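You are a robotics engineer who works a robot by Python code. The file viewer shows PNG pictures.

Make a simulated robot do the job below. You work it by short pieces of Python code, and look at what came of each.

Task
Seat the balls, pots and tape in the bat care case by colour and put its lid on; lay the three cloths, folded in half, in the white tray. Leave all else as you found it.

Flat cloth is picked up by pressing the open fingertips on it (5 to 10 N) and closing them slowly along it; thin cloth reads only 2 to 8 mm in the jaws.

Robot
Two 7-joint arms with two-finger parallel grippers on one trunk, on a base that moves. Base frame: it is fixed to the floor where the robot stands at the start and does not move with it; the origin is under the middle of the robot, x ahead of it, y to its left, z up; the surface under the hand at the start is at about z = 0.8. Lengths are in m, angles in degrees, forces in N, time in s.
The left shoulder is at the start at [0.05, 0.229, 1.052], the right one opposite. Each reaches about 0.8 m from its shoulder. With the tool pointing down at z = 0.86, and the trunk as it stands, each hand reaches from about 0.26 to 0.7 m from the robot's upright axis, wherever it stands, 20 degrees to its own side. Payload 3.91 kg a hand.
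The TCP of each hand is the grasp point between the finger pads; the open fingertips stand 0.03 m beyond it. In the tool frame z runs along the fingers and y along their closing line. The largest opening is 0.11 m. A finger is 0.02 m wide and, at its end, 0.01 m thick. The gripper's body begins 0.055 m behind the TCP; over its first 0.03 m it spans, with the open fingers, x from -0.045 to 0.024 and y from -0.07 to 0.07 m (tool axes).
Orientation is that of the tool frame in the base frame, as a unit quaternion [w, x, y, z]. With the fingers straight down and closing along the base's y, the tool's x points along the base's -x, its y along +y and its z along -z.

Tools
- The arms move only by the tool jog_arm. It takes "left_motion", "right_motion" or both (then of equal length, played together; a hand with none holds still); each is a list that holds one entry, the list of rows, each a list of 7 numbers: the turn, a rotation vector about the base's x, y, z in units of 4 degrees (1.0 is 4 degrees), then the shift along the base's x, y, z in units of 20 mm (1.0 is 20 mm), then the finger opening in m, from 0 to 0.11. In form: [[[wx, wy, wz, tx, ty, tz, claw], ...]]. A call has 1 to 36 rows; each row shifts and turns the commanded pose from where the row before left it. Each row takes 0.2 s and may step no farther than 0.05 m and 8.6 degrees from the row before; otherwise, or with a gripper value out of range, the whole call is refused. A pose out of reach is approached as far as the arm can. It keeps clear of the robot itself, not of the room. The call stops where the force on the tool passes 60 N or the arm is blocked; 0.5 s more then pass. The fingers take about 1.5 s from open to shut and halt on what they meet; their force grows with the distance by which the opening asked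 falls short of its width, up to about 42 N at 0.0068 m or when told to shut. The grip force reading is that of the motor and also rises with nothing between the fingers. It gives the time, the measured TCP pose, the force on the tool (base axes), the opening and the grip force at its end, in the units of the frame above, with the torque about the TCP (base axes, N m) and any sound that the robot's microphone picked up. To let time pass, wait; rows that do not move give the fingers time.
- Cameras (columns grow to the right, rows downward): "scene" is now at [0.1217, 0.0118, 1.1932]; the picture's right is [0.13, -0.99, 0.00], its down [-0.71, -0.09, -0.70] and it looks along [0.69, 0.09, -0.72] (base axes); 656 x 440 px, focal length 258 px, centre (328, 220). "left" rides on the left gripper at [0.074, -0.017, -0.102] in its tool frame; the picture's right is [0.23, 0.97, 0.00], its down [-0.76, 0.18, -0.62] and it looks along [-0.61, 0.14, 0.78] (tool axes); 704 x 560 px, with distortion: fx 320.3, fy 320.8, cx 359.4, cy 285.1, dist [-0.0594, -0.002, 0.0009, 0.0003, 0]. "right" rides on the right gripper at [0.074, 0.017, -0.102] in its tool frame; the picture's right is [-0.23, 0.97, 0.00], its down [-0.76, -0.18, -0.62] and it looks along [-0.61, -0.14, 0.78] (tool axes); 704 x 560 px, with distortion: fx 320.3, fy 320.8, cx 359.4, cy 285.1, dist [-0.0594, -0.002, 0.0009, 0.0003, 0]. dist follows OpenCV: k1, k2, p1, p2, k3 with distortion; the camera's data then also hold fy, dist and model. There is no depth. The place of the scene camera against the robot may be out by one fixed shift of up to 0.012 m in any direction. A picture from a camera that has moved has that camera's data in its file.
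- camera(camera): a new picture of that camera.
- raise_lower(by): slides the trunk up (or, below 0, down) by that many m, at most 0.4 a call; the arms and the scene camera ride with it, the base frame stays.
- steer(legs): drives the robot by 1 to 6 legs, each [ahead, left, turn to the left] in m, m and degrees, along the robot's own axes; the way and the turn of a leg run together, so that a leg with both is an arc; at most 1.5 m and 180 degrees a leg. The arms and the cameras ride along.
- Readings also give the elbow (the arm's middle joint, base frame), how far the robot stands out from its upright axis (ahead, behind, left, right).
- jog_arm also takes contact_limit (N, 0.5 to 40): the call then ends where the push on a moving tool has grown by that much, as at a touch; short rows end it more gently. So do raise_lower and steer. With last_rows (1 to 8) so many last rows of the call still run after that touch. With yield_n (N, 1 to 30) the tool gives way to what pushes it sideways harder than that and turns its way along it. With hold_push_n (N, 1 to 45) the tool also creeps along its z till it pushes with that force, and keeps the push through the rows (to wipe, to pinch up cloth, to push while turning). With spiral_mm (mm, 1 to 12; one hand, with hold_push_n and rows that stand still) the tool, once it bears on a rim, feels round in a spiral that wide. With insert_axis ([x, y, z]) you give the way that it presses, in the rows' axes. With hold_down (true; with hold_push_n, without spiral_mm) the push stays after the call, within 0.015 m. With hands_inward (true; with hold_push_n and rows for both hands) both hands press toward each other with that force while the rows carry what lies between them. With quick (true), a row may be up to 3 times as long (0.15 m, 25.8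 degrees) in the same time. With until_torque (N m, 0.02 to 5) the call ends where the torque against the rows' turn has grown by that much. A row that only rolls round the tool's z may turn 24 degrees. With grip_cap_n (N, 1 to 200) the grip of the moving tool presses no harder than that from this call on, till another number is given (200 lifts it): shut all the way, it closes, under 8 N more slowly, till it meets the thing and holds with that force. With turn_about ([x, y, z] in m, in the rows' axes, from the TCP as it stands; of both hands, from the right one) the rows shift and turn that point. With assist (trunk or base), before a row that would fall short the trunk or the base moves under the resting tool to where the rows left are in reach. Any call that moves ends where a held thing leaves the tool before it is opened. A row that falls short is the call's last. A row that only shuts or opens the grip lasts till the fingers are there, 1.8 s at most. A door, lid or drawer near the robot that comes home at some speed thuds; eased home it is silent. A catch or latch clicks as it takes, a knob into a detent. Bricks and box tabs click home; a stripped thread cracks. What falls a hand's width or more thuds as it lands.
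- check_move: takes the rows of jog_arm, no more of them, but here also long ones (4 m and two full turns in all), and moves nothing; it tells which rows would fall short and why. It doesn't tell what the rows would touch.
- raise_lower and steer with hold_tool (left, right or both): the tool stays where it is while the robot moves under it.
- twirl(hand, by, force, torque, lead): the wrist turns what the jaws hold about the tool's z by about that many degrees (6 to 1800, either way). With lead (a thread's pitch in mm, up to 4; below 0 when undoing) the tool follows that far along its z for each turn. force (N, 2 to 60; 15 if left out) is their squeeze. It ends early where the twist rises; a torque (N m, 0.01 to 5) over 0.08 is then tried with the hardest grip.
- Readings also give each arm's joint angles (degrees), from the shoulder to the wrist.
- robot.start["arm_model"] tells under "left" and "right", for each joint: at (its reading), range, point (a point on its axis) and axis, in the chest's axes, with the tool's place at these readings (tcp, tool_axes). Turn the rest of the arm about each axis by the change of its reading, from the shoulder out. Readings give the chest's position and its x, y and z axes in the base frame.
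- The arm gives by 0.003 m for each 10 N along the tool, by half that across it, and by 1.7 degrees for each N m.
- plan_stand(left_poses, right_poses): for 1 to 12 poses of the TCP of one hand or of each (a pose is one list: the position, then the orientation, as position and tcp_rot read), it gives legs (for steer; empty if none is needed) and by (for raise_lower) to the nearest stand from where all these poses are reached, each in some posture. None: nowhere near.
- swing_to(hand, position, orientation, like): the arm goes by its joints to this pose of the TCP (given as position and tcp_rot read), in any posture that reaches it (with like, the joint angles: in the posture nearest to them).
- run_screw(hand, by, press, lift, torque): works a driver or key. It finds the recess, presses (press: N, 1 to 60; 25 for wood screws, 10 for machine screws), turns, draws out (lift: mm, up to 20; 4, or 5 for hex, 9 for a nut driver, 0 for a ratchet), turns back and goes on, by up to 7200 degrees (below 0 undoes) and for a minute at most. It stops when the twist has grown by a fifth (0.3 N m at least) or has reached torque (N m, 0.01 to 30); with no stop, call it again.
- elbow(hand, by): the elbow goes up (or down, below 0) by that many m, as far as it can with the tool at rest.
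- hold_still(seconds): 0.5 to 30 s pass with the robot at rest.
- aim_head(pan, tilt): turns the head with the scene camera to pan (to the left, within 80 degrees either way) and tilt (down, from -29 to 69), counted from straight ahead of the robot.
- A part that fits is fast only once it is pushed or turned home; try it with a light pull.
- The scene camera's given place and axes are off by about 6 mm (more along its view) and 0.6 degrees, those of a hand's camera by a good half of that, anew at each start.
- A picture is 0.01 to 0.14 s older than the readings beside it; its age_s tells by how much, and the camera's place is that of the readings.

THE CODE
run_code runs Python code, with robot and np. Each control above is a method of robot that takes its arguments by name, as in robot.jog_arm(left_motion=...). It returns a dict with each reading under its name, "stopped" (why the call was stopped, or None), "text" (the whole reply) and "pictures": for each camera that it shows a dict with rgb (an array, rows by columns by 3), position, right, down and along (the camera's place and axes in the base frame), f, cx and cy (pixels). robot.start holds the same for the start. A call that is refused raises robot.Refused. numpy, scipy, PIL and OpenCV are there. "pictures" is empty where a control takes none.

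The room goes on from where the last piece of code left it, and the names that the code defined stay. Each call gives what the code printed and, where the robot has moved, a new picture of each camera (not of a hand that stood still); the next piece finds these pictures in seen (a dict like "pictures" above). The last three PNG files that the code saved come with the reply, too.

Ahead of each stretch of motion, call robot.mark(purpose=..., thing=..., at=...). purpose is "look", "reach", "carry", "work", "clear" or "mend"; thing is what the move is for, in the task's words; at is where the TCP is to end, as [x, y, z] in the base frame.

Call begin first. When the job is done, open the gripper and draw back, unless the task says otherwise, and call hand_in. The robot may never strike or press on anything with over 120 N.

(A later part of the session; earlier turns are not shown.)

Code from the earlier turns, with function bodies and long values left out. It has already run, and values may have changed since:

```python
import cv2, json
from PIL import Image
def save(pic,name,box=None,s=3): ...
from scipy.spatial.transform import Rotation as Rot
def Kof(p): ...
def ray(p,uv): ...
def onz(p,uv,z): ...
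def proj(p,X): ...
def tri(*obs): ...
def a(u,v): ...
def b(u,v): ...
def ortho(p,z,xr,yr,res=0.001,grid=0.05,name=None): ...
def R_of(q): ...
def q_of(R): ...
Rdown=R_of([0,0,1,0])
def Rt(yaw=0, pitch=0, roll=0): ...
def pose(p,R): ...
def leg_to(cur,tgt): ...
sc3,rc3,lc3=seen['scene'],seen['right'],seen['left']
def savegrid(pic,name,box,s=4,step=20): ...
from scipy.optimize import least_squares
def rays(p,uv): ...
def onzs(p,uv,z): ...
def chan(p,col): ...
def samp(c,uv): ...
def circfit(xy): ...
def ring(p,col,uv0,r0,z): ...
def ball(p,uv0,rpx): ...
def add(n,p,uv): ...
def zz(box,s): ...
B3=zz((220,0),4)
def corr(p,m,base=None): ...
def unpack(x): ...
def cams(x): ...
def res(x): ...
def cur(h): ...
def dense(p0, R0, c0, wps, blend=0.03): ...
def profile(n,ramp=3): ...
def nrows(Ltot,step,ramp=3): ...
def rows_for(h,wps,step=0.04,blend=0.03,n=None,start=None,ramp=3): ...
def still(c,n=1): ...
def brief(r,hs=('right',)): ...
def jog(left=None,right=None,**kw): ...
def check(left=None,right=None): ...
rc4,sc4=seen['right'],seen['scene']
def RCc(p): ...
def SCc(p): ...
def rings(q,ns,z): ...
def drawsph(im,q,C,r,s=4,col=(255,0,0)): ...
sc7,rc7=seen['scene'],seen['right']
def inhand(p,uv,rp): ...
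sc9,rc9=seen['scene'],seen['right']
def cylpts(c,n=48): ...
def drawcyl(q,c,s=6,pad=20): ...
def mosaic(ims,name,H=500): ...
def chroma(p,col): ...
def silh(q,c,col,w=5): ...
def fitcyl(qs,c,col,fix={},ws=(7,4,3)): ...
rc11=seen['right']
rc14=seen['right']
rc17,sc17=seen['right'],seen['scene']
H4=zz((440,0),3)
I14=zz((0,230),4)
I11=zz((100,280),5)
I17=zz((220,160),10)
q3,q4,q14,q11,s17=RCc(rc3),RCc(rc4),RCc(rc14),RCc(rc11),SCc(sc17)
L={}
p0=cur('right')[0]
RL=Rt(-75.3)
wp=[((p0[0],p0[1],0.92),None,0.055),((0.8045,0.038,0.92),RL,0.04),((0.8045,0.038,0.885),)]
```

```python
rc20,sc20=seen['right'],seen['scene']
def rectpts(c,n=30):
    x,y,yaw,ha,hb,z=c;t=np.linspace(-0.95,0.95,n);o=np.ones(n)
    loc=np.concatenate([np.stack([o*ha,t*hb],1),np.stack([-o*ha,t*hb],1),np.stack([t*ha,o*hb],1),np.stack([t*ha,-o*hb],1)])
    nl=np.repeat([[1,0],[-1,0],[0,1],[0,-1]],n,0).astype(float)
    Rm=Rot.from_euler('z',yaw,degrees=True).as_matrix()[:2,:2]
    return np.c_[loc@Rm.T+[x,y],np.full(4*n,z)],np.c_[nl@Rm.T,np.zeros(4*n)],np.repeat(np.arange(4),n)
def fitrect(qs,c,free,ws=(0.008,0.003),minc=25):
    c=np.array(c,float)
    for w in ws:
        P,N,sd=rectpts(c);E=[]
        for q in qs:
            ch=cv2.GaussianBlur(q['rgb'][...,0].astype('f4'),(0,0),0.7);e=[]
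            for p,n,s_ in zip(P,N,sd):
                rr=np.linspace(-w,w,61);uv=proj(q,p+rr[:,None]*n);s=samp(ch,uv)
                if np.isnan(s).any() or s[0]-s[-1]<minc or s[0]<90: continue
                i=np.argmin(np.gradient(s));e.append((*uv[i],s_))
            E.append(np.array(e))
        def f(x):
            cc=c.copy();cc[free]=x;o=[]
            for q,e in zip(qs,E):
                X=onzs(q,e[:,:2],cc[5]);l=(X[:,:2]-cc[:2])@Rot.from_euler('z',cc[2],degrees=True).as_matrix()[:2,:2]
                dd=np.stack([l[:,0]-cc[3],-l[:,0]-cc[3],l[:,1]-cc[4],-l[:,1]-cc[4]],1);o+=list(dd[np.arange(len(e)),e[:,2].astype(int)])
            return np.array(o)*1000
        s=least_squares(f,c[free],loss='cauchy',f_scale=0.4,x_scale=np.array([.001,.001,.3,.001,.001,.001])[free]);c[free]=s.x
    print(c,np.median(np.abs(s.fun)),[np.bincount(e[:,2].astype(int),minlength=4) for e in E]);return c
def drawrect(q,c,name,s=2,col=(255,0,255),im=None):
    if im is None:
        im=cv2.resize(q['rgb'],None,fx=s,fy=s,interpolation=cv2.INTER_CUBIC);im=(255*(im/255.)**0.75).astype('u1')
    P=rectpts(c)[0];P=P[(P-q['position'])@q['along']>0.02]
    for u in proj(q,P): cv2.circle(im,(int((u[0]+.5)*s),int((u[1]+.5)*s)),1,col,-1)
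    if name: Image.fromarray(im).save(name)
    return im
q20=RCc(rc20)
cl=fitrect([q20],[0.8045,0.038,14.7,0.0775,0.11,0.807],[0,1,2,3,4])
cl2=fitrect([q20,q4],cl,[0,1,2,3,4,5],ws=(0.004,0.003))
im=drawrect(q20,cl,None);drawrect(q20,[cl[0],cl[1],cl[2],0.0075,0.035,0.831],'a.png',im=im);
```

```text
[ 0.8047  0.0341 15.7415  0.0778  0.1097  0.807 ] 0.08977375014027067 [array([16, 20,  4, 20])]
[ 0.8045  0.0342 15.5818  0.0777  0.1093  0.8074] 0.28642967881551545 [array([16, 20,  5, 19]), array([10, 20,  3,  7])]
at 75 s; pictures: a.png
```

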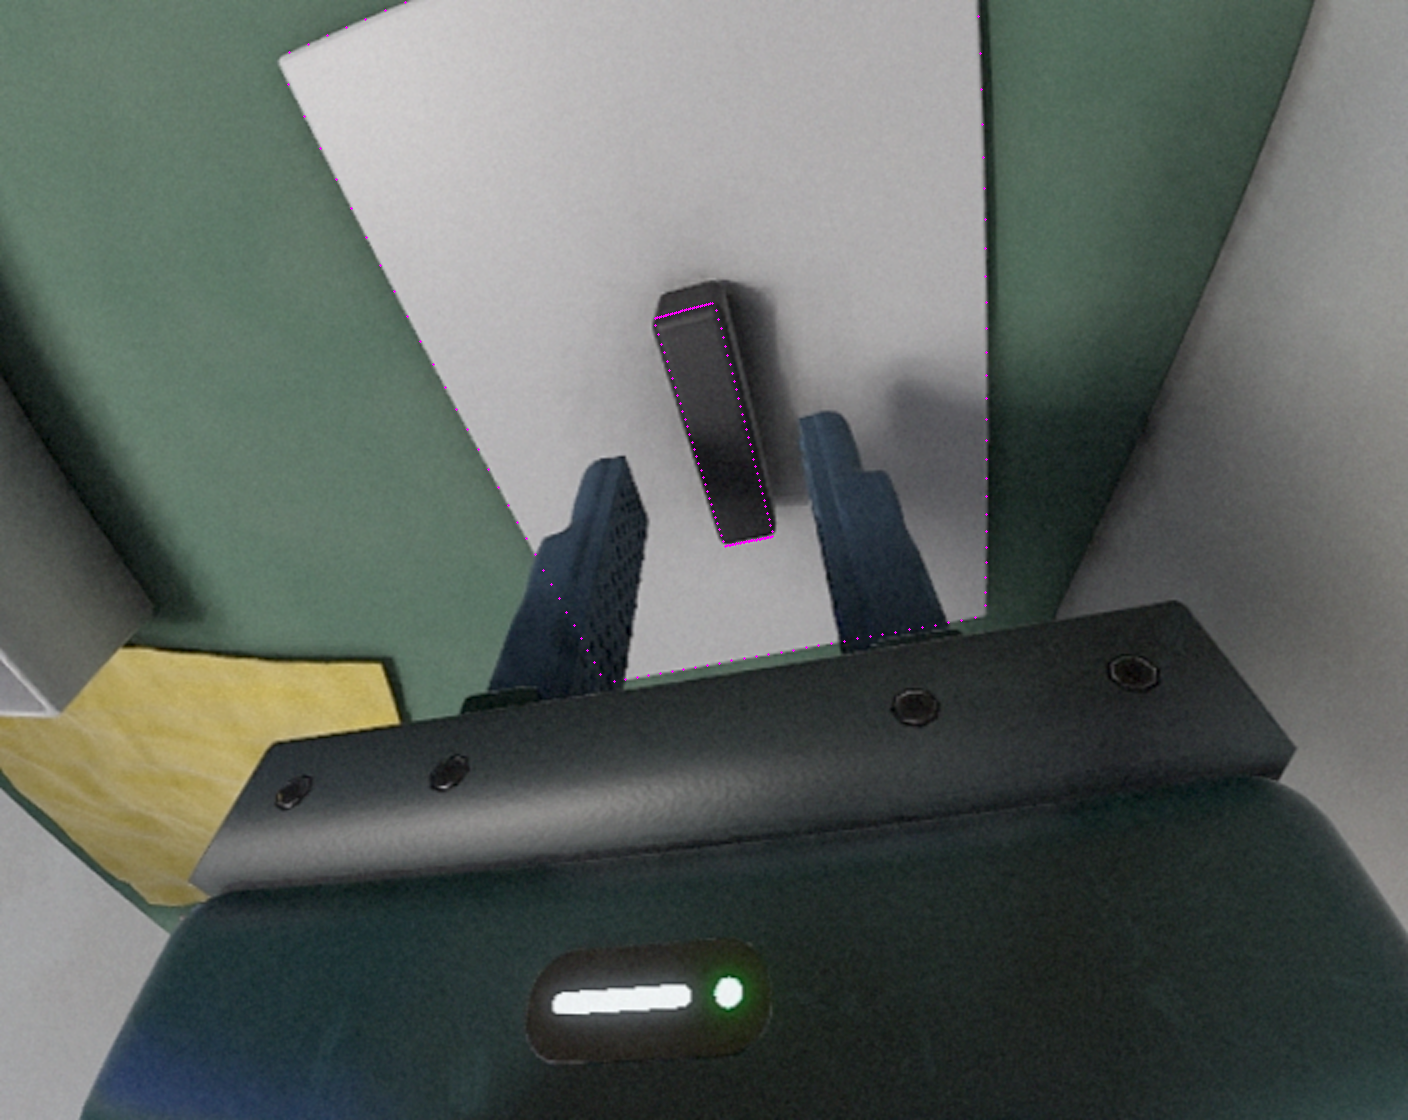

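```python
RL=Rt(-74.3)
robot.mark(purpose="reach",thing="lid",at=[0.8046,0.0342,0.8405])
r=jog(right=rows_for('right',[((0.8046,0.0342,0.868),RL,0.036),((0.8046,0.0342,0.8405),RL,0.03)],step=0.018,blend=0.008)+still(0.03)+still(0.0),grip_cap_n=30)
assert 0.01<r['right_width']<0.02
T,Rr=cur('right');zg=T[2]
RC_=Rt(-87.35)
robot.mark(purpose="carry",thing="lid",at=[0.489,0.0436,0.891])
r=jog(right=rows_for('right',[((T[0],T[1],0.93),),((0.489,0.0436,0.93),RC_),((0.489,0.0436,0.908),)],step=0.032,blend=0.025))
```

```text
t 77.0 stopped: None
  right p [0.8047, 0.0336, 0.841] rpy [ -0.   -0.2 -74.5] F [0.0, 0.5, 0.2] T [-0.06, -0.02, 0.0] w 0.0175 g 27.2 
    q [94.3, 23.8, -105.5, 49.6, -78.0, 82.1, -51.2] elb [0.6149, -0.1969, 1.0681]
  >> right joints allow a turn about the tool's z of: [230.0, -120.0]
t 78.5 stopped: stopped in row 5 (right hand): the held thing left the tool; the commanded pose is now the measured one
  right p [0.7861, 0.034, 0.9271] rpy [  0.    0.2 -74.8] F [0.0, 0.2, -0.1] T [-0.03, -0.02, 0.0] w 0.0 g 32.5 
    q [103.7, 25.8, -105.4, 55.6, -74.4, 89.3, -47.1] elb [0.6109, -0.211, 1.115]
  >> right joints allow a turn about the tool's z of: [220.0, -120.0]
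  >> stopped in row 5 (right hand): the held thing left the tool; the commanded pose is now the measured one
at 79 s; pictures: scene, right
```

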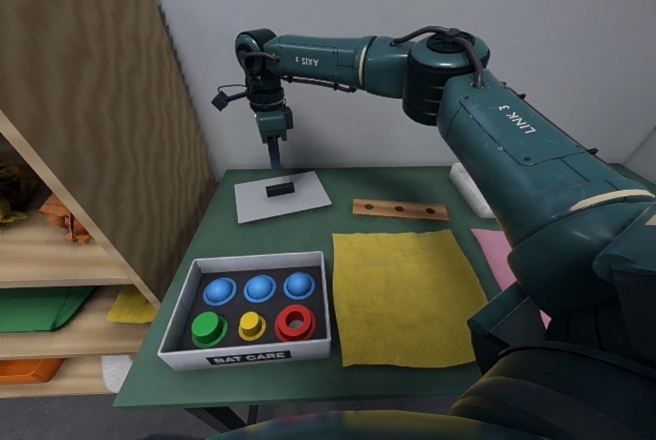

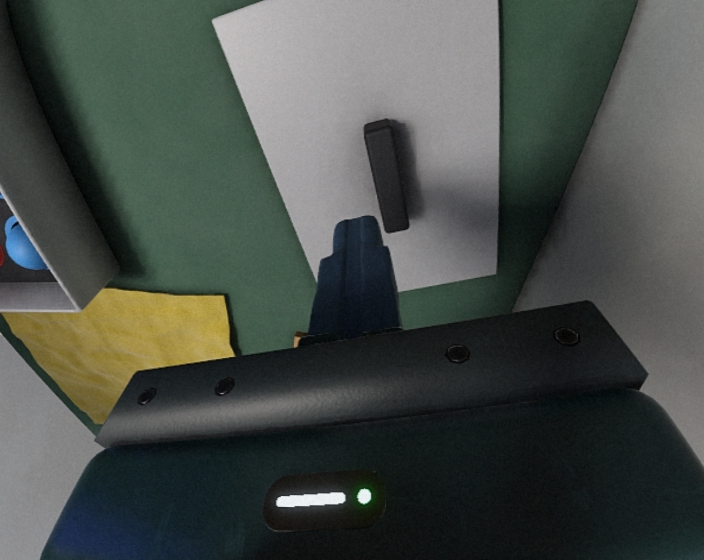

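```python
print(r['text'])
rc21,sc21=seen['right'],seen['scene'];q21=RCc(rc21)
cl3=fitrect([q21],cl,[0,1,2,3,4])
savegrid(rc21,'a.png',(330,100,450,250),7)
savegrid(rc20,'b.png',(300,125,420,285),7)
mosaic([cv2.resize(p['rgb'][160:232,220:345],None,fx=6,fy=6,interpolation=cv2.INTER_CUBIC) for p in (sc17,sc21)],'c.png',432)
```

```text
time_s: 78.5
left_position: [0.3728, 0.3441, 0.9619]
left_tcp_rot: [0.001, -0.256, 0.967, 0.003]
left_ft_force: [-0.1, 0.0, -0.1]
left_wrist_torque: [0.02, -0.02, 0.01]
left_width: 0.11
left_grasp_force: 0.1
left_joint angles: [110.2, 59.3, -95.2, 114.1, 104.1, -97.1, 54.8]
left_elbow: [0.095, 0.4521, 1.1108]
right_position: [0.7861, 0.034, 0.9271]
right_tcp_rot: [-0.001, 0.607, 0.794, 0.001]
right_ft_force: [0.0, 0.2, -0.1]
right_wrist_torque: [-0.03, -0.02, 0.0]
right_width: 0.0
right_grasp_force: 32.5
right_joint angles: [103.7, 25.8, -105.4, 55.6, -74.4, 89.3, -47.1]
right_elbow: [0.6109, -0.211, 1.115]
right joints allow a turn about the tool's z of: [220.0, -120.0]
trunk travel left (down, up): [-0.272, 0.231]
robot x, y, heading: [0.1536, -0.0729, 30.2]
stands out: [0.66, 0.3, 0.55, 0.41]
chest position: [0.1517, -0.0764, 1.0516]
chest axes: [[0.8658, 0.5004, 0.0001], [-0.5004, 0.8658, 0.0], [-0.0001, 0.0, 1.0]]
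head pan, tilt: [-32.1, 42.0]
stopped in row 5 (right hand): the held thing left the tool; the commanded pose is now the measured one
[ 0.8042  0.0343 15.9102  0.0778  0.1095  0.807 ] 0.1303724326309555 [array([19, 26,  4, 17])]
at 79 s; pictures: a.png, b.png, c.png
```

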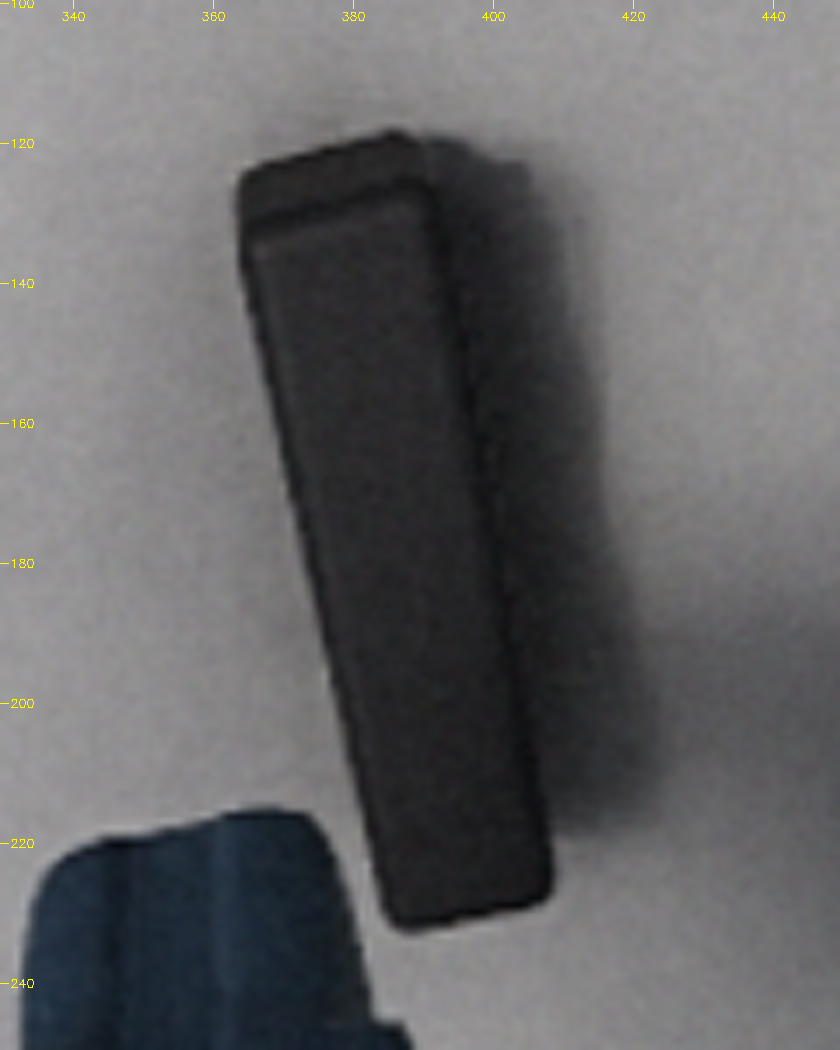

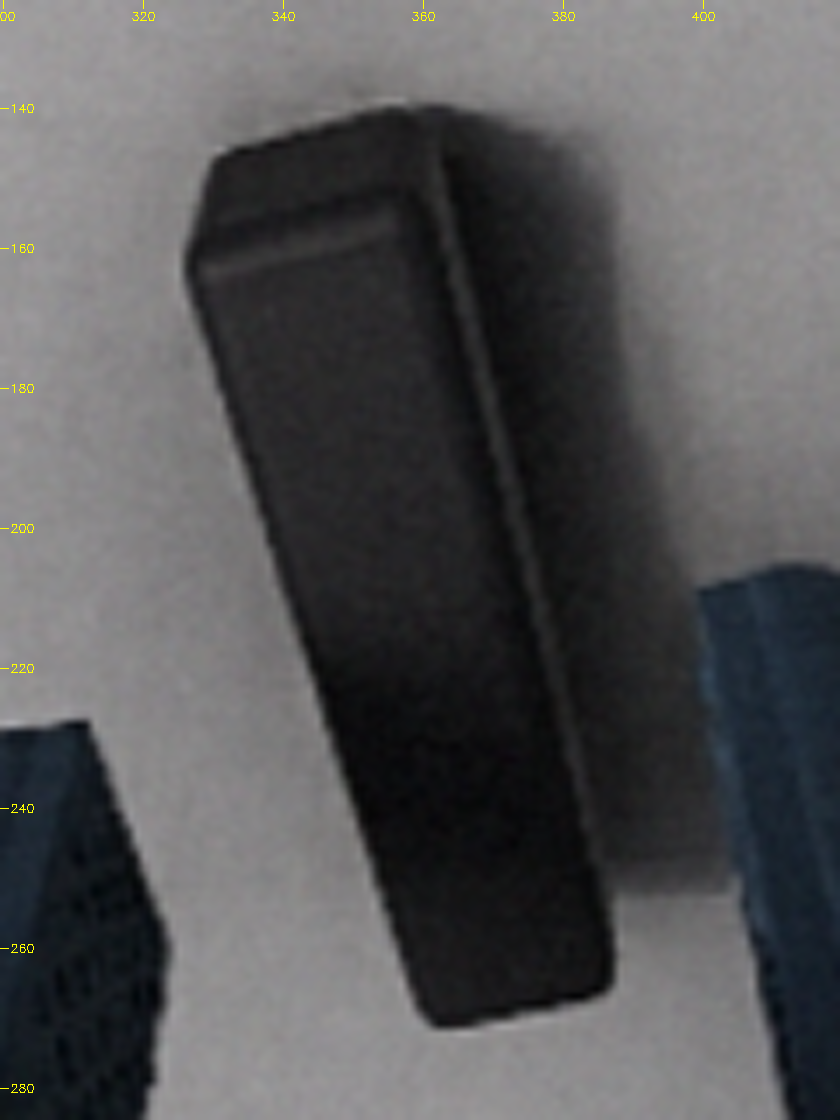

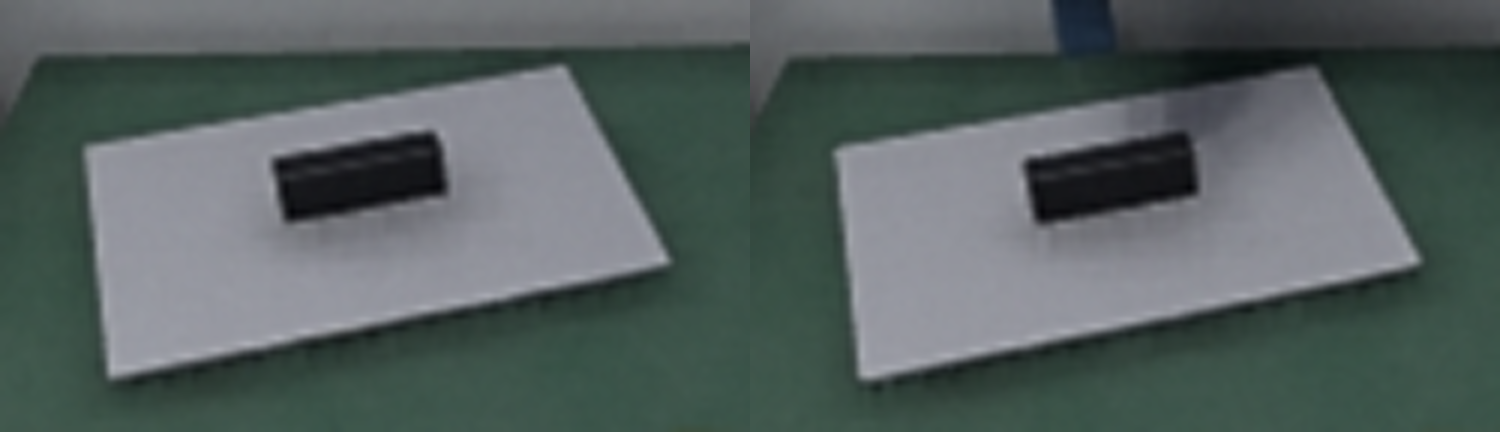

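```python
RL=Rt(-74.1)
robot.mark(purpose="mend",thing="lid",at=[0.8044,0.0342,0.8395])
r=jog(right=rows_for('right',[((0.8044,0.0342,0.89),RL,0.04),((0.8044,0.0342,0.8395),RL,0.034)],step=0.018,blend=0.012)+still(0.034)+still(0.0,3),grip_cap_n=200)
```

```text
t 81.5 stopped: None
  right p [0.8048, 0.0338, 0.8406] rpy [  0.    0.  -74.3] F [0.2, 0.1, 2.6] T [-0.06, 0.05, -0.01] w 0.0173 g 41.9 
    q [94.5, 23.6, -106.5, 49.3, -77.2, 81.7, -51.5] elb [0.6149, -0.1959, 1.0691]
  >> right joints allow a turn about the tool's z of: [230.0, -120.0]
at 82 s; pictures: scene, right
```

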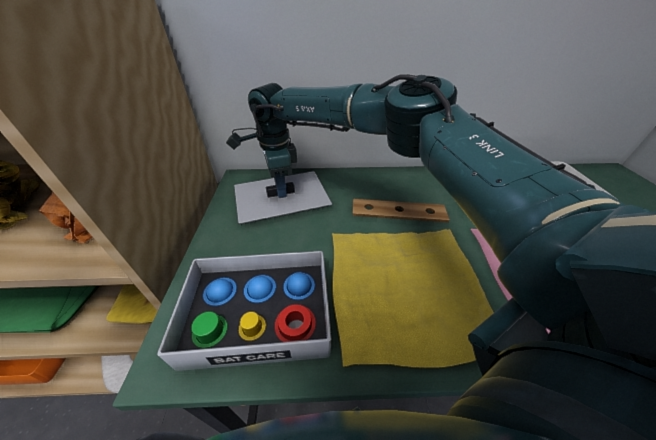

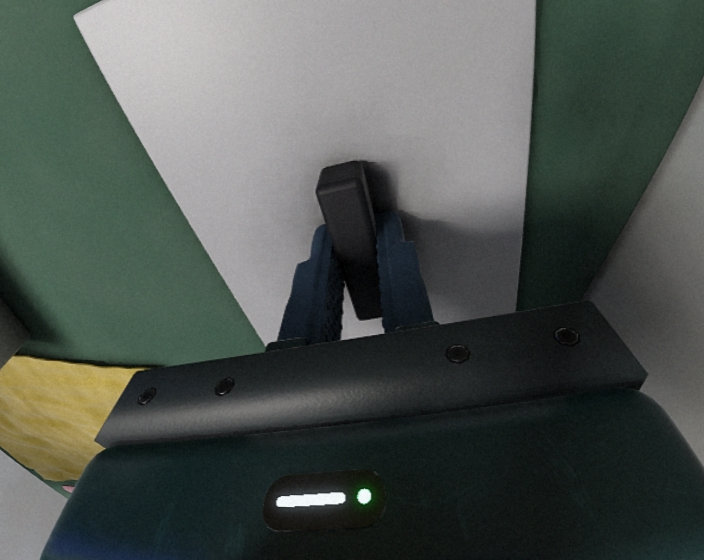

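```python
rc22=seen['right']
T,Rr=cur('right');zg=T[2]
robot.mark(purpose="carry",thing="lid",at=[0.489,0.0436,0.891])
r=jog(right=rows_for('right',[((T[0]-0.003,T[1],0.885),)],step=0.014))
```

```text
t 83.0 stopped: None
  right p [0.8017, 0.0347, 0.8838] rpy [  0.    0.2 -74.3] F [-0.1, 0.3, -1.7] T [-0.05, -0.01, -0.01] w 0.0173 g 42.3 
    q [98.6, 24.2, -105.3, 50.8, -76.4, 85.9, -50.6] elb [0.614, -0.1998, 1.09]
  >> right joints allow a turn about the tool's z of: [230.0, -120.0]
at 83 s; pictures: scene, right
```

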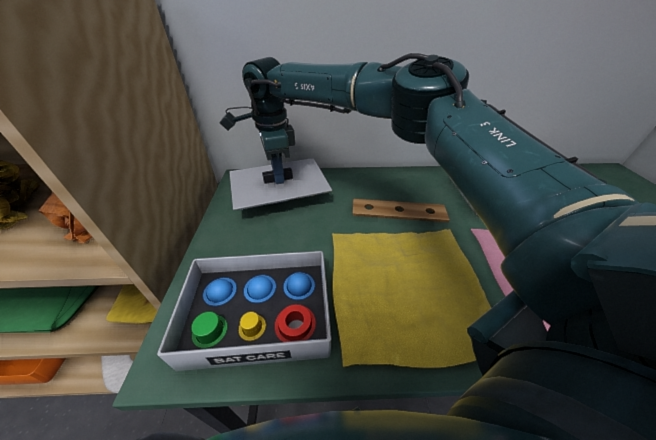

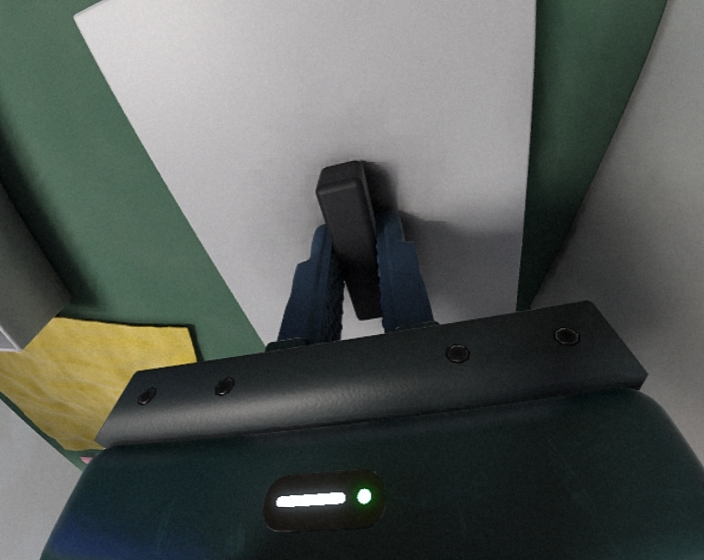

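```python
rc23=seen['right'];q=RCc(rc23);T,Rr=cur('right')
zl=0.807+T[2]-zg
c4=fitrect([q],[T[0],T[1],15.8,0.0778,0.1096,zl],[0,1,2],ws=(0.005,0.003))
offL=Rr.inv().apply(np.r_[c4[:2],zl]-T);yawT=(Rr*Rdown.inv()).as_euler('xyz',degrees=True)[2];dyaw=c4[2]-yawT;print(offL,dyaw)
RC_=Rt(2.65-dyaw);tg=np.array([0.489,0.0436,0])-RC_.apply(offL)*[1,1,0];print(tg)
robot.mark(purpose="carry",thing="lid",at=[tg[0],tg[1],0.891])
r=jog(right=rows_for('right',[((T[0]-0.03,T[1],0.932),),((tg[0],tg[1],0.932),RC_),((tg[0],tg[1],0.908),)],step=0.03,blend=0.022))
```

```text
[ 0.7025  0.3778 15.9733  0.0778  0.1096  0.8502] 0.09940962092867128 [array([12, 24,  0,  0])]
[ 0.357  -0.0027  0.0346] 90.28602031859735
[ 0.5065 -0.313   0.    ]
t 87.0 stopped: None
  right p [0.5207, -0.2964, 0.9318] rpy [ -0.4  -0.1 -86.6] F [-0.1, 0.5, -1.7] T [-0.07, -0.02, 0.0] w 0.0173 g 41.9 
    q [121.8, 109.6, -96.6, 143.8, -76.3, 112.3, -25.9] elb [0.3968, -0.544, 1.005]
  >> right hand out of reach, approached as far as the arm can: row 18 (row 18: joint 4 at its end (1 is at the shoulder); short by 0.017 m and 1.0 degrees)
  >> right joints allow a turn about the tool's z of: [200.0, -140.0]
at 87 s; pictures: scene, right
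```

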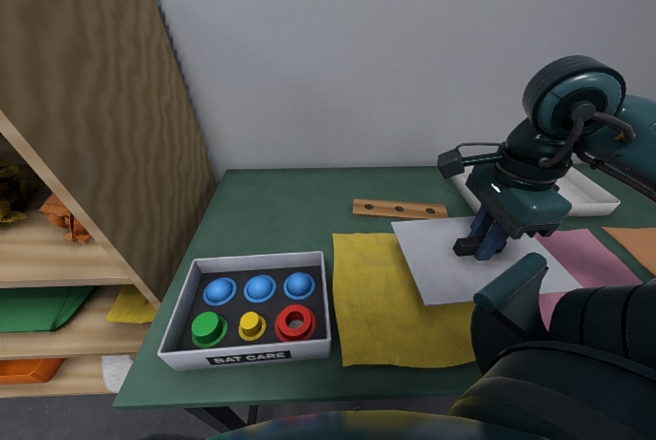

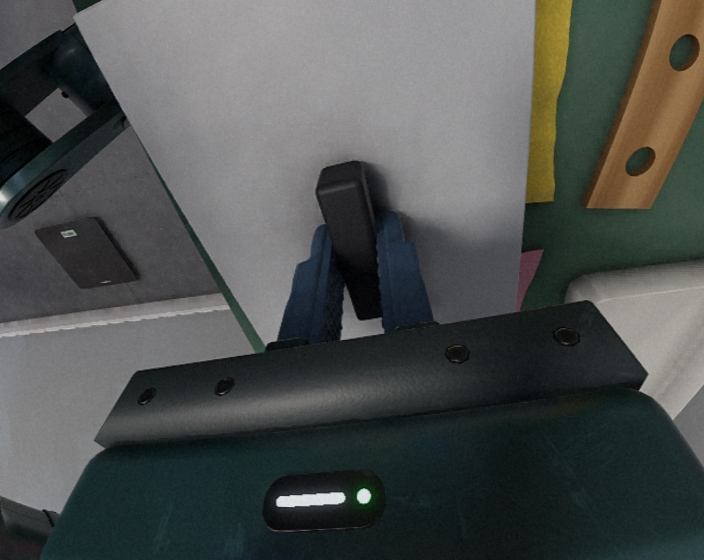

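```python
rc24,sc24=seen['right'],seen['scene'];q=RCc(rc24);T,Rr=cur('right')
savegrid(rc24,'a.png',(50,0,150,70),8,10)
q22=RCc(rc22)
savegrid(rc22,'b.png',(50,0,150,70),8,10)
print('floor thing',[onz(q,uv,0.01) for uv in [(35,231),(95,216),(138,280),(80,289)]])
print('skirting',[onz(q,uv,0.0) for uv in [(5,322),(215,292)]])
```

```text
floor thing [array([-0.818, -0.565,  0.01 ]), array([-0.5162, -0.5589,  0.01  ]), array([-0.5256, -0.8604,  0.01  ]), array([-0.8314, -0.8609,  0.01  ])]
skirting [array([-1.459 , -0.9922,  0.    ]), array([-0.2296, -0.9832,  0.    ])]
at 87 s; pictures: a.png, b.png
```

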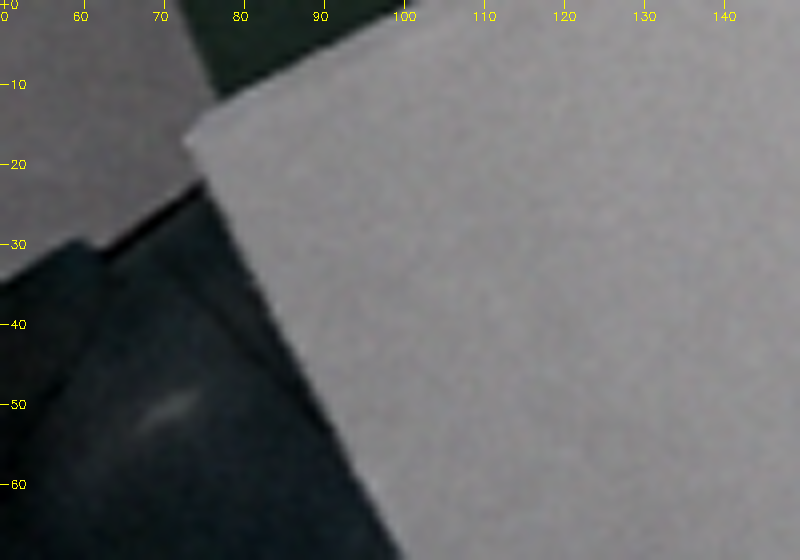

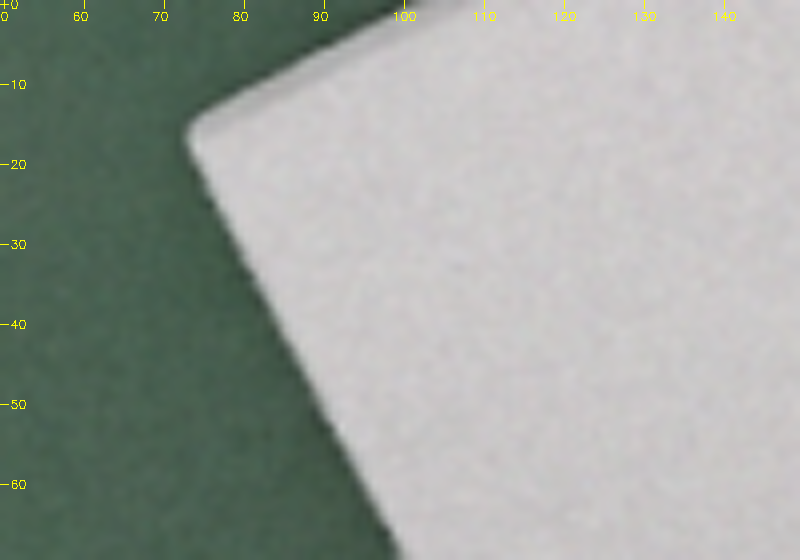

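```python
Rz=lambda d:Rot.from_euler('z',d,degrees=True)
cn=onz(q22,(72.3,16),0.807);ctr=cn-Rz(15.97).apply([-0.0778,0.1096,0]);print(ctr)
offL=Rt(-74.3).inv().apply(np.array([ctr[0],ctr[1],0])-[0.8048,0.0338,0]);print(offL)
assert np.linalg.norm(offL)<0.003
RC_=Rt(2.65-90.28);tg=np.array([0.489,0.0436,0])-RC_.apply(offL)*[1,1,0];print(tg)
robot.mark(purpose="mend",thing="lid",at=[tg[0],tg[1],0.908])
r=jog(right=rows_for('right',[((0.515,-0.15,0.932),RC_),((tg[0],tg[1],0.932),),((tg[0],tg[1],0.908),)],step=0.032,blend=0.022))
```

```text
[0.8045 0.0331 0.807 ]
[-0.0006 -0.0004  0.    ]
[0.4894 0.0442 0.    ]
t 87.6 stopped: None
  right p [0.5215, -0.2869, 0.9326] rpy [ -0.3   0.  -86.6] F [-0.2, -0.1, -1.8] T [0.01, -0.03, 0.0] w 0.0173 g 41.7 
    q [121.4, 107.2, -97.0, 143.9, -75.8, 111.0, -23.5] elb [0.408, -0.542, 1.0121]
  >> right hand out of reach, approached as far as the arm can: row 2 (row 2: joint 4 at its end (1 is at the shoulder); short by 0.021 m and 0.0 degrees)
  >> right joints allow a turn about the tool's z of: [190.0, -150.0]
at 88 s; pictures: scene, right
```

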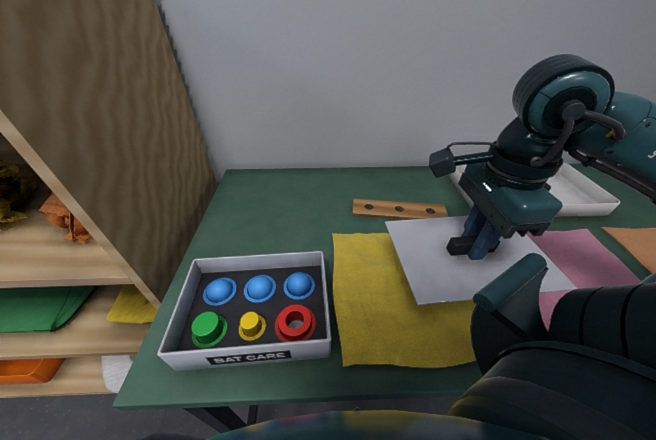

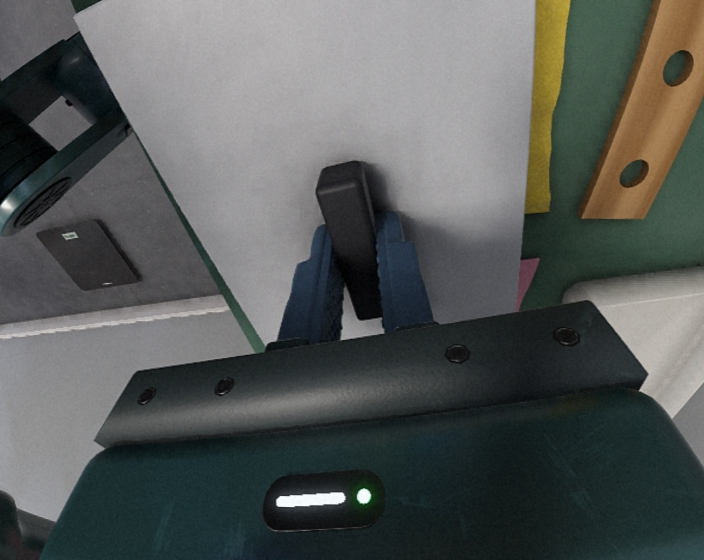

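```python
def ok(left=None,right=None):
    a_={}
    if left is not None: a_['left_motion']=[left]
    if right is not None: a_['right_motion']=[right]
    t=robot.check_move(**a_)['text']
    if 'every row is in reach' not in t: print(t);return False
    return True
def go(left=None,right=None,**kw):
    assert ok(left,right)
    return jog(left,right,**kw)
rw=rows_for('right',[((0.555,-0.22,0.932),RC_),((0.535,-0.08,0.932),),((tg[0],tg[1],0.932),),((tg[0],tg[1],0.908),)],step=0.032,blend=0.03)
robot.mark(purpose="mend",thing="lid",at=[tg[0],tg[1],0.908])
r=go(right=rw)
```

```text
t 90.8 stopped: None
  right p [0.4897, 0.0447, 0.9083] rpy [  0.    0.  -87.7] F [-0.1, 0.4, -1.7] T [-0.05, -0.02, 0.0] w 0.0173 g 42.5 
    q [108.4, 28.7, -100.0, 118.1, -76.2, 81.7, 24.8] elb [0.608, -0.2289, 1.1371]
  >> right joints allow a turn about the tool's z of: [180.0, -200.0]
at 91 s; pictures: scene, right
```

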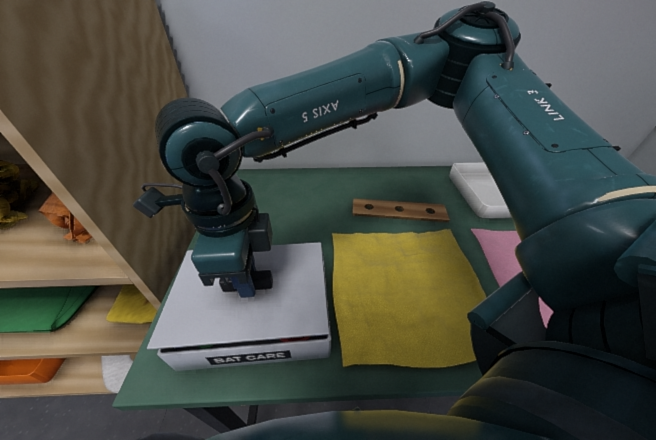

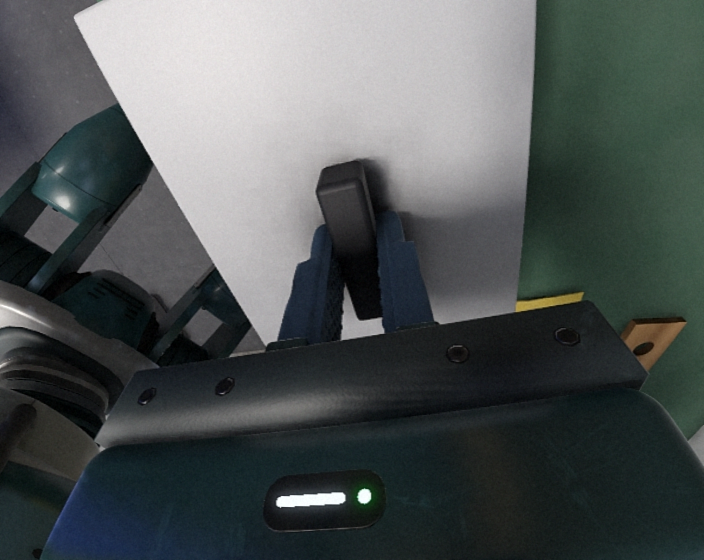

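```python
sc25,rc25=seen['scene'],seen['right'];T,Rr=cur('right');zl=0.807+T[2]-zg
def crop_rect(q,rects,box,s=7):
    im=cv2.resize(q['rgb'][box[1]:box[3],box[0]:box[2]],None,fx=s,fy=s,interpolation=cv2.INTER_CUBIC)
    for c,col in rects:
        for u in proj(q,rectpts(c,40)[0]): cv2.circle(im,(int((u[0]-box[0]+.5)*s),int((u[1]-box[1]+.5)*s)),1,col,-1)
    return im
case=[0.489,0.0436,2.65,0.0776,0.1097,0.854]
Image.fromarray(crop_rect(SCc(sc25),[(case,(255,0,255)),(case[:5]+[zl],(0,255,0))],(135,230,345,380))).save('a.png')
Image.fromarray(crop_rect(SCc(sc21),[(case,(255,0,255))],(135,230,345,380))).save('b.png')
```

```text
at 91 s; pictures: a.png, b.png
```

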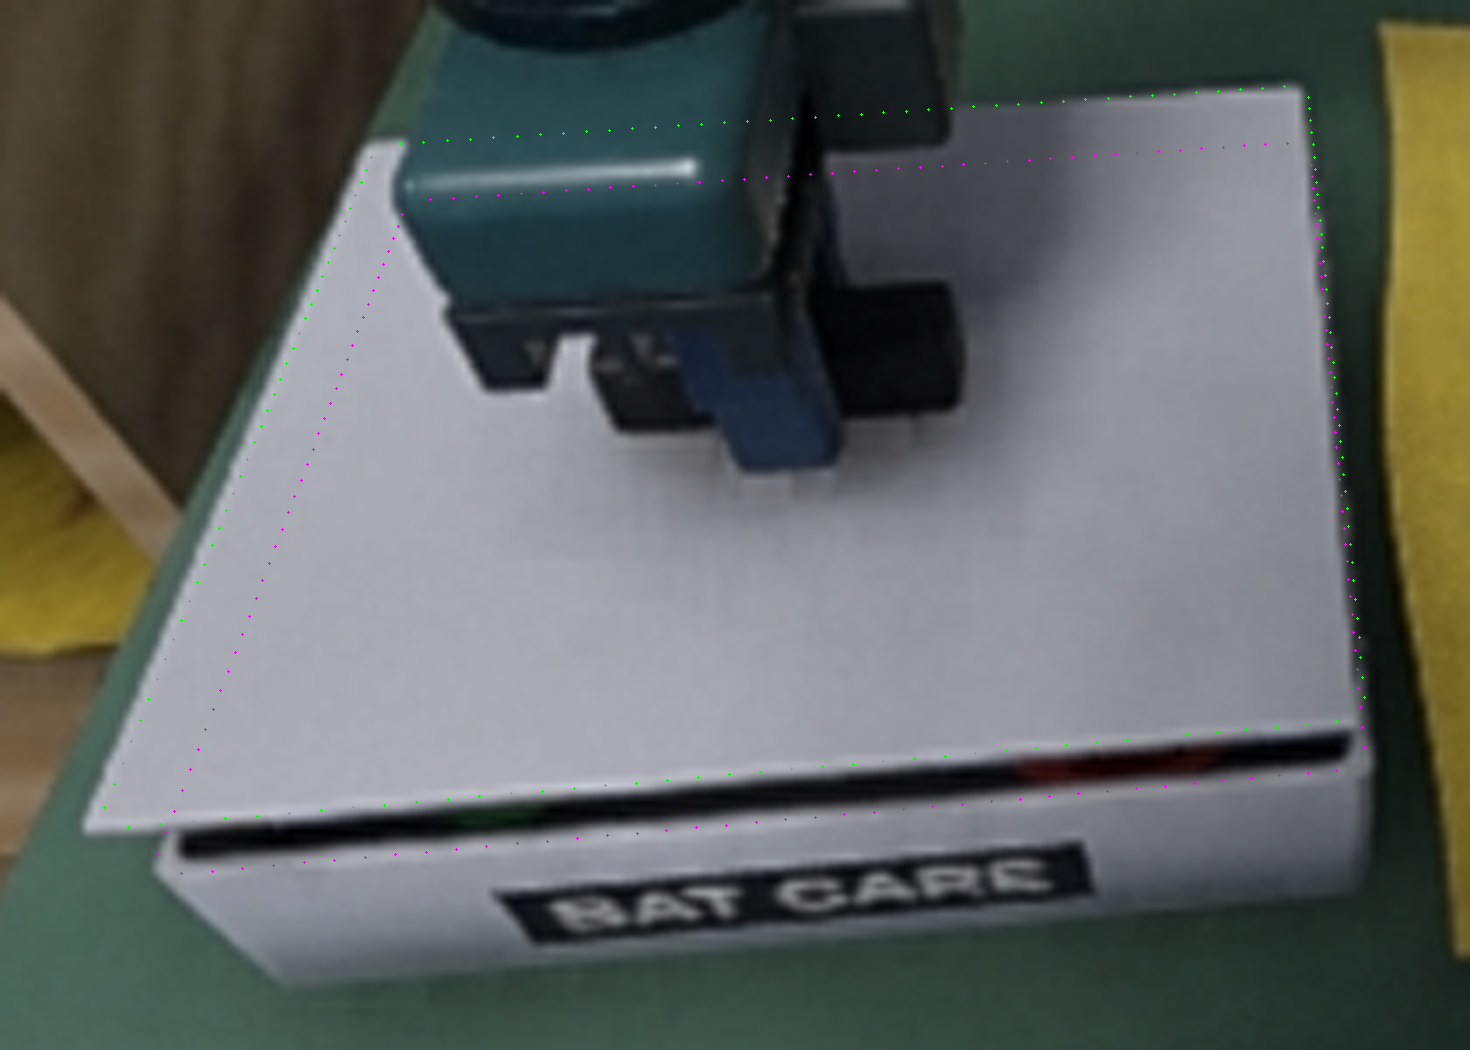

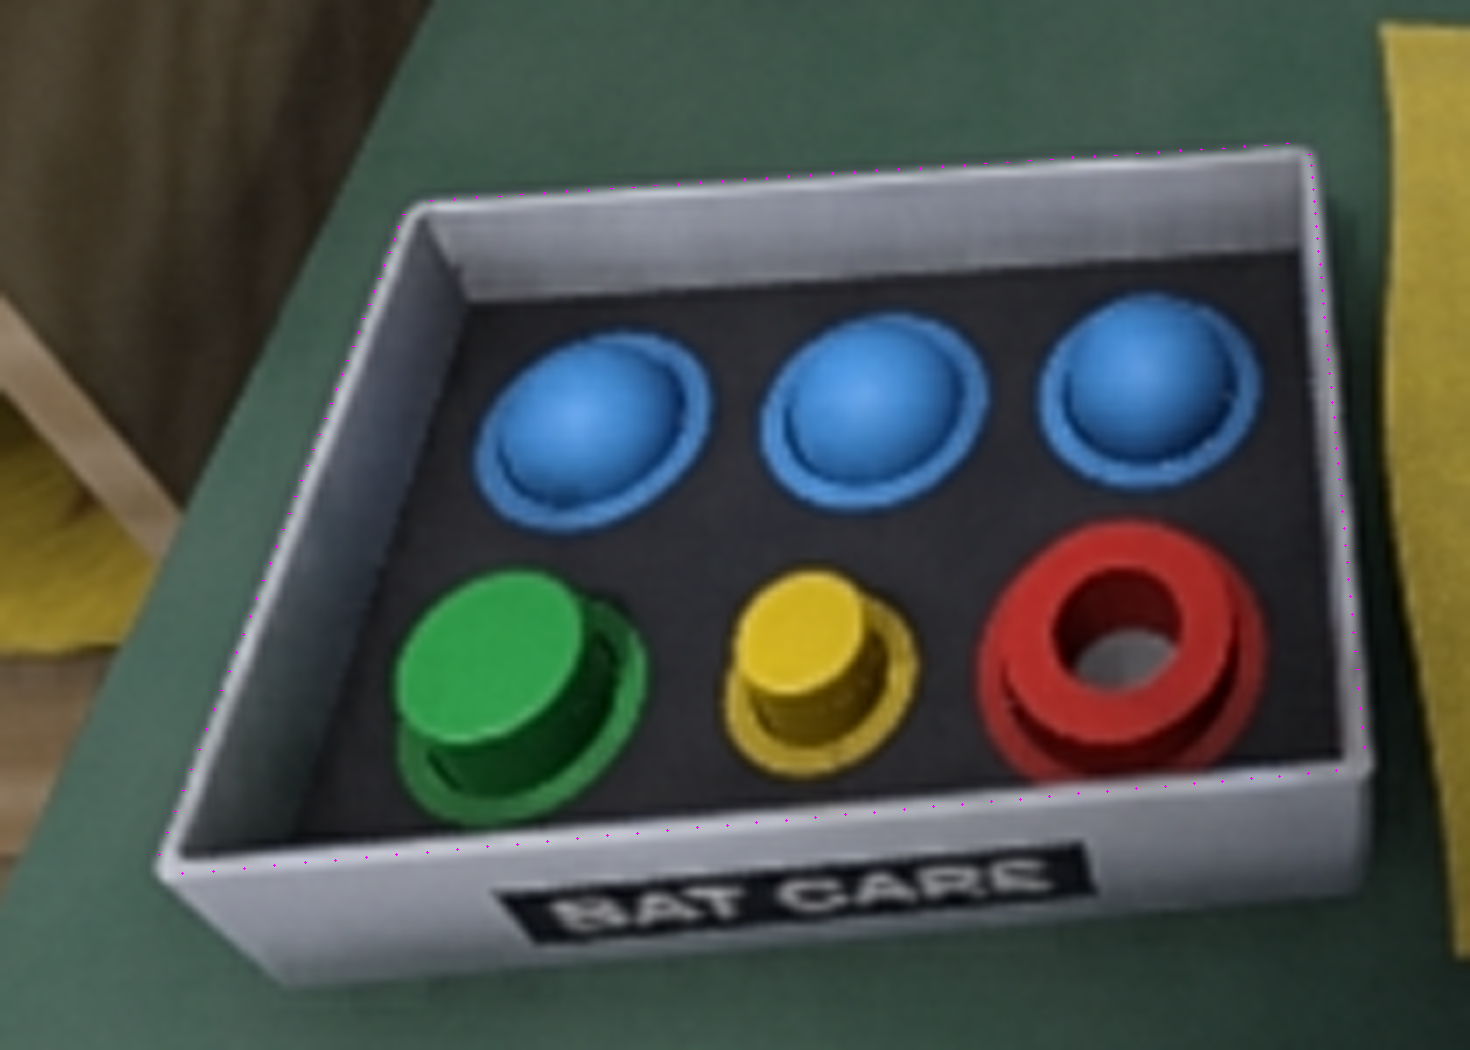

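```python
robot.mark(purpose="carry",thing="lid",at=[0.4895,0.0435,0.891])
r=go(right=rows_for('right',[((0.4895,0.0435,0.903),RC_),((0.4895,0.0435,0.887),)],step=0.003,ramp=2,blend=0.001),contact_limit=4)
```

```text
t 93.1 stopped: stopped in row 9 (right hand): the force on the tool changed by as much as was asked; the commanded pose now lies on the row's line, as far along as the tool got
  right p [0.4898, 0.0429, 0.892] rpy [  0.    0.  -87.7] F [-0.4, 0.2, 0.2] T [-0.06, -0.02, -0.03] w 0.0173 g 41.8 
    q [106.7, 28.8, -101.3, 118.8, -78.6, 80.4, 25.5] elb [0.6101, -0.2289, 1.1279]
  >> right joints allow a turn about the tool's z of: [180.0, -200.0]
  >> stopped in row 9 (right hand): the force on the tool changed by as much as was asked; the commanded pose now lies on the row's line, as far along as the tool got
at 93 s; pictures: scene, right
```

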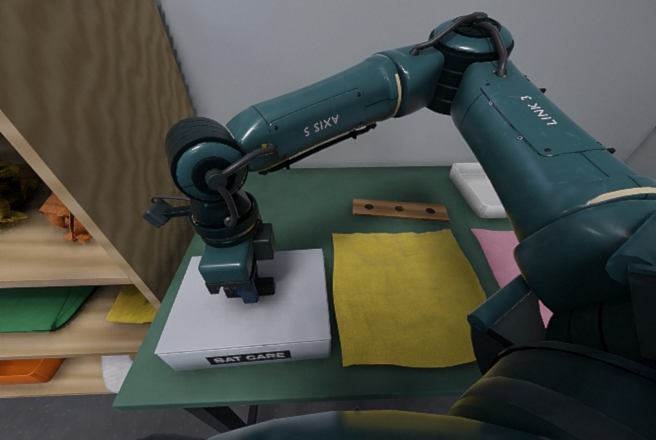

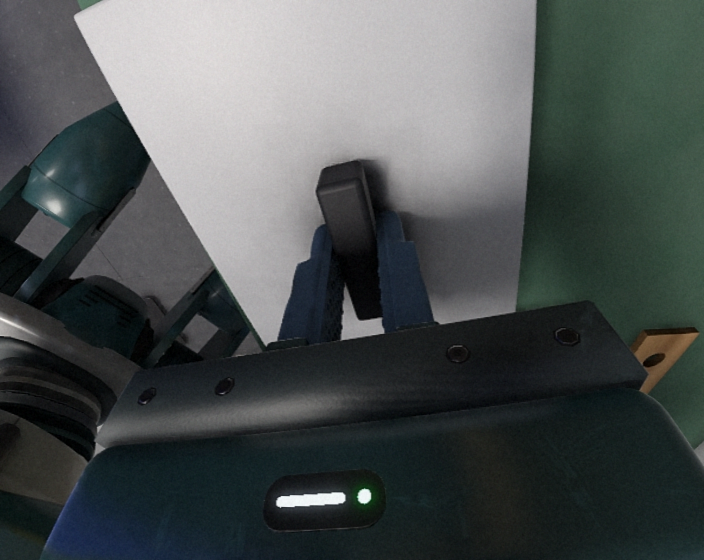

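```python
sc26=seen['scene']
Image.fromarray(crop_rect(SCc(sc26),[(case[:5]+[0.8585],(0,255,0))],(135,230,345,380))).save('a.png')
```

```text
at 93 s; pictures: a.png
```

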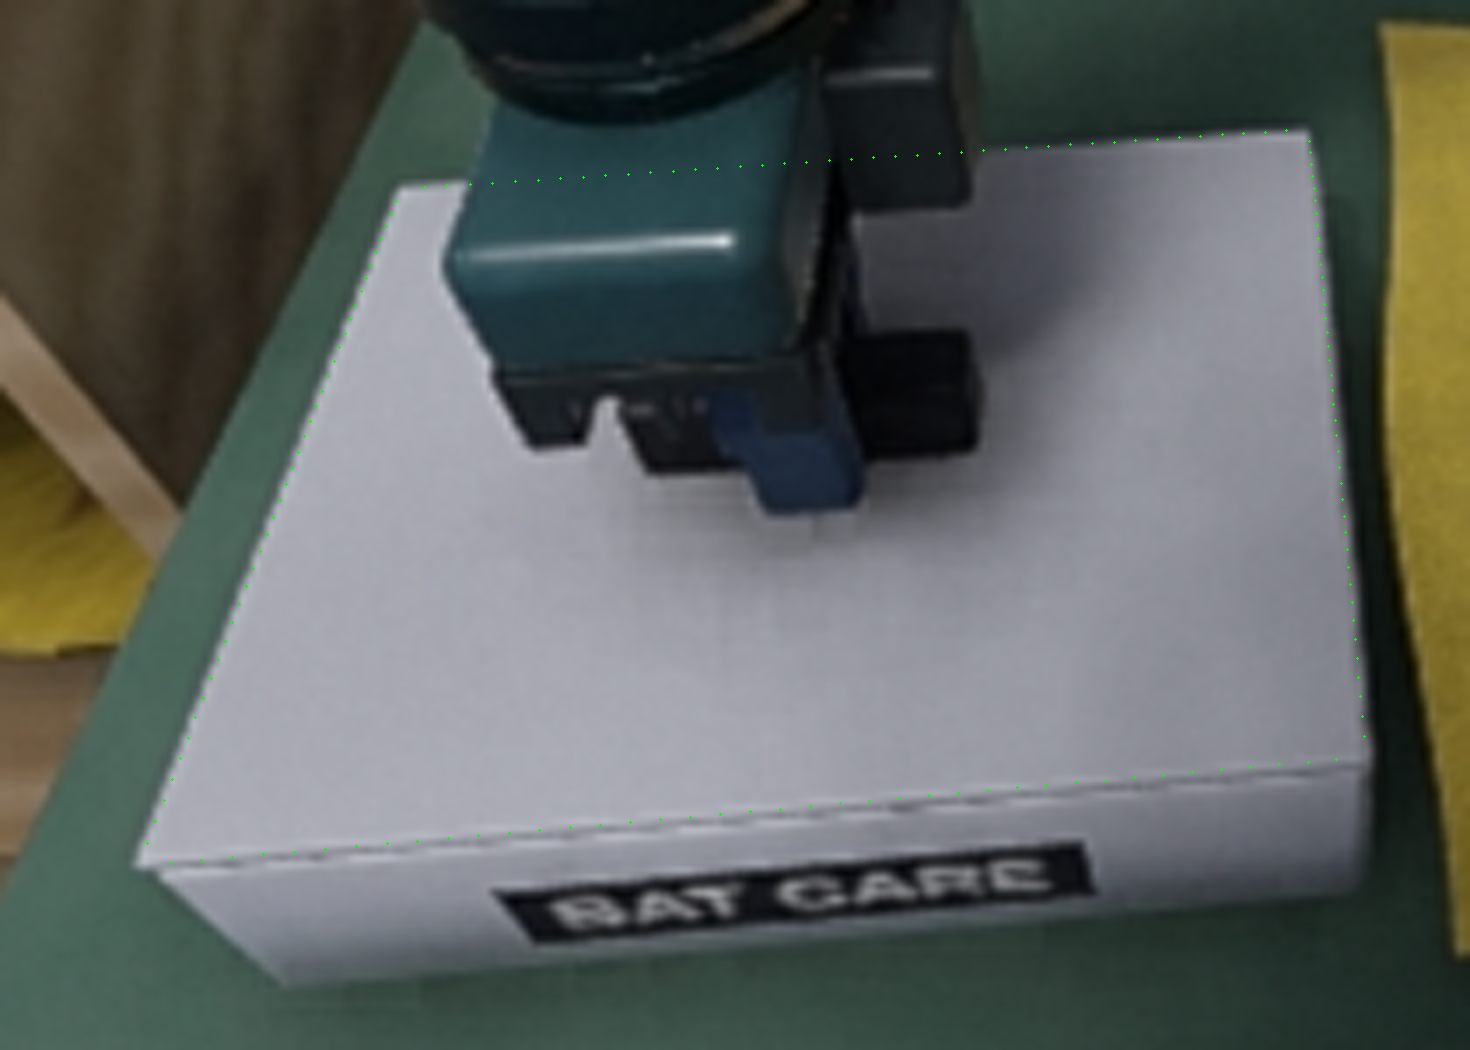

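```python
robot.mark(purpose="work",thing="lid",at=[0.4898,0.0429,0.891])
r=jog(right=still(0.0,6),hold_push_n=22)
```

```text
t 94.5 stopped: None
  right p [0.4898, 0.0429, 0.8919] rpy [  0.    0.  -87.7] F [0.6, -2.8, 18.9] T [-0.24, 0.11, -0.01] w 0.0173 g 42.2 
    q [106.5, 28.7, -101.3, 118.7, -78.7, 80.5, 25.4] elb [0.61, -0.2278, 1.1269]
  >> right joints allow a turn about the tool's z of: [180.0, -200.0]
at 95 s; pictures: scene
```

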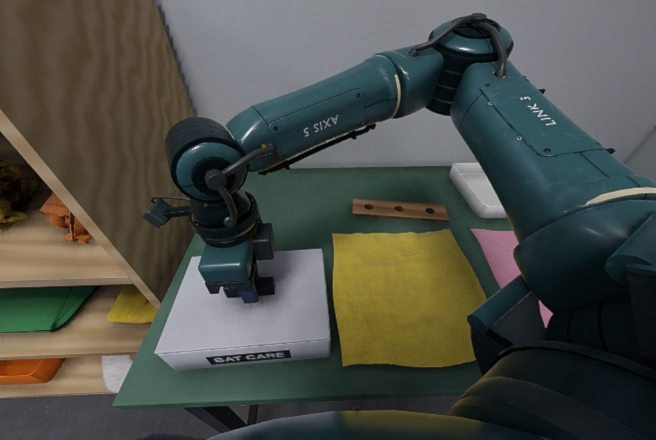

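```python
r=robot.camera(camera='scene');print(r['text'])
savegrid(sc7,'a.png',(440,150,640,230),7,10)
savegrid(rc9,'b.png',(0,170,240,450),4)
savegrid(rc17,'c.png',(0,0,220,370),3)
```

```text
taken
at 95 s; pictures: a.png, b.png, c.png
```

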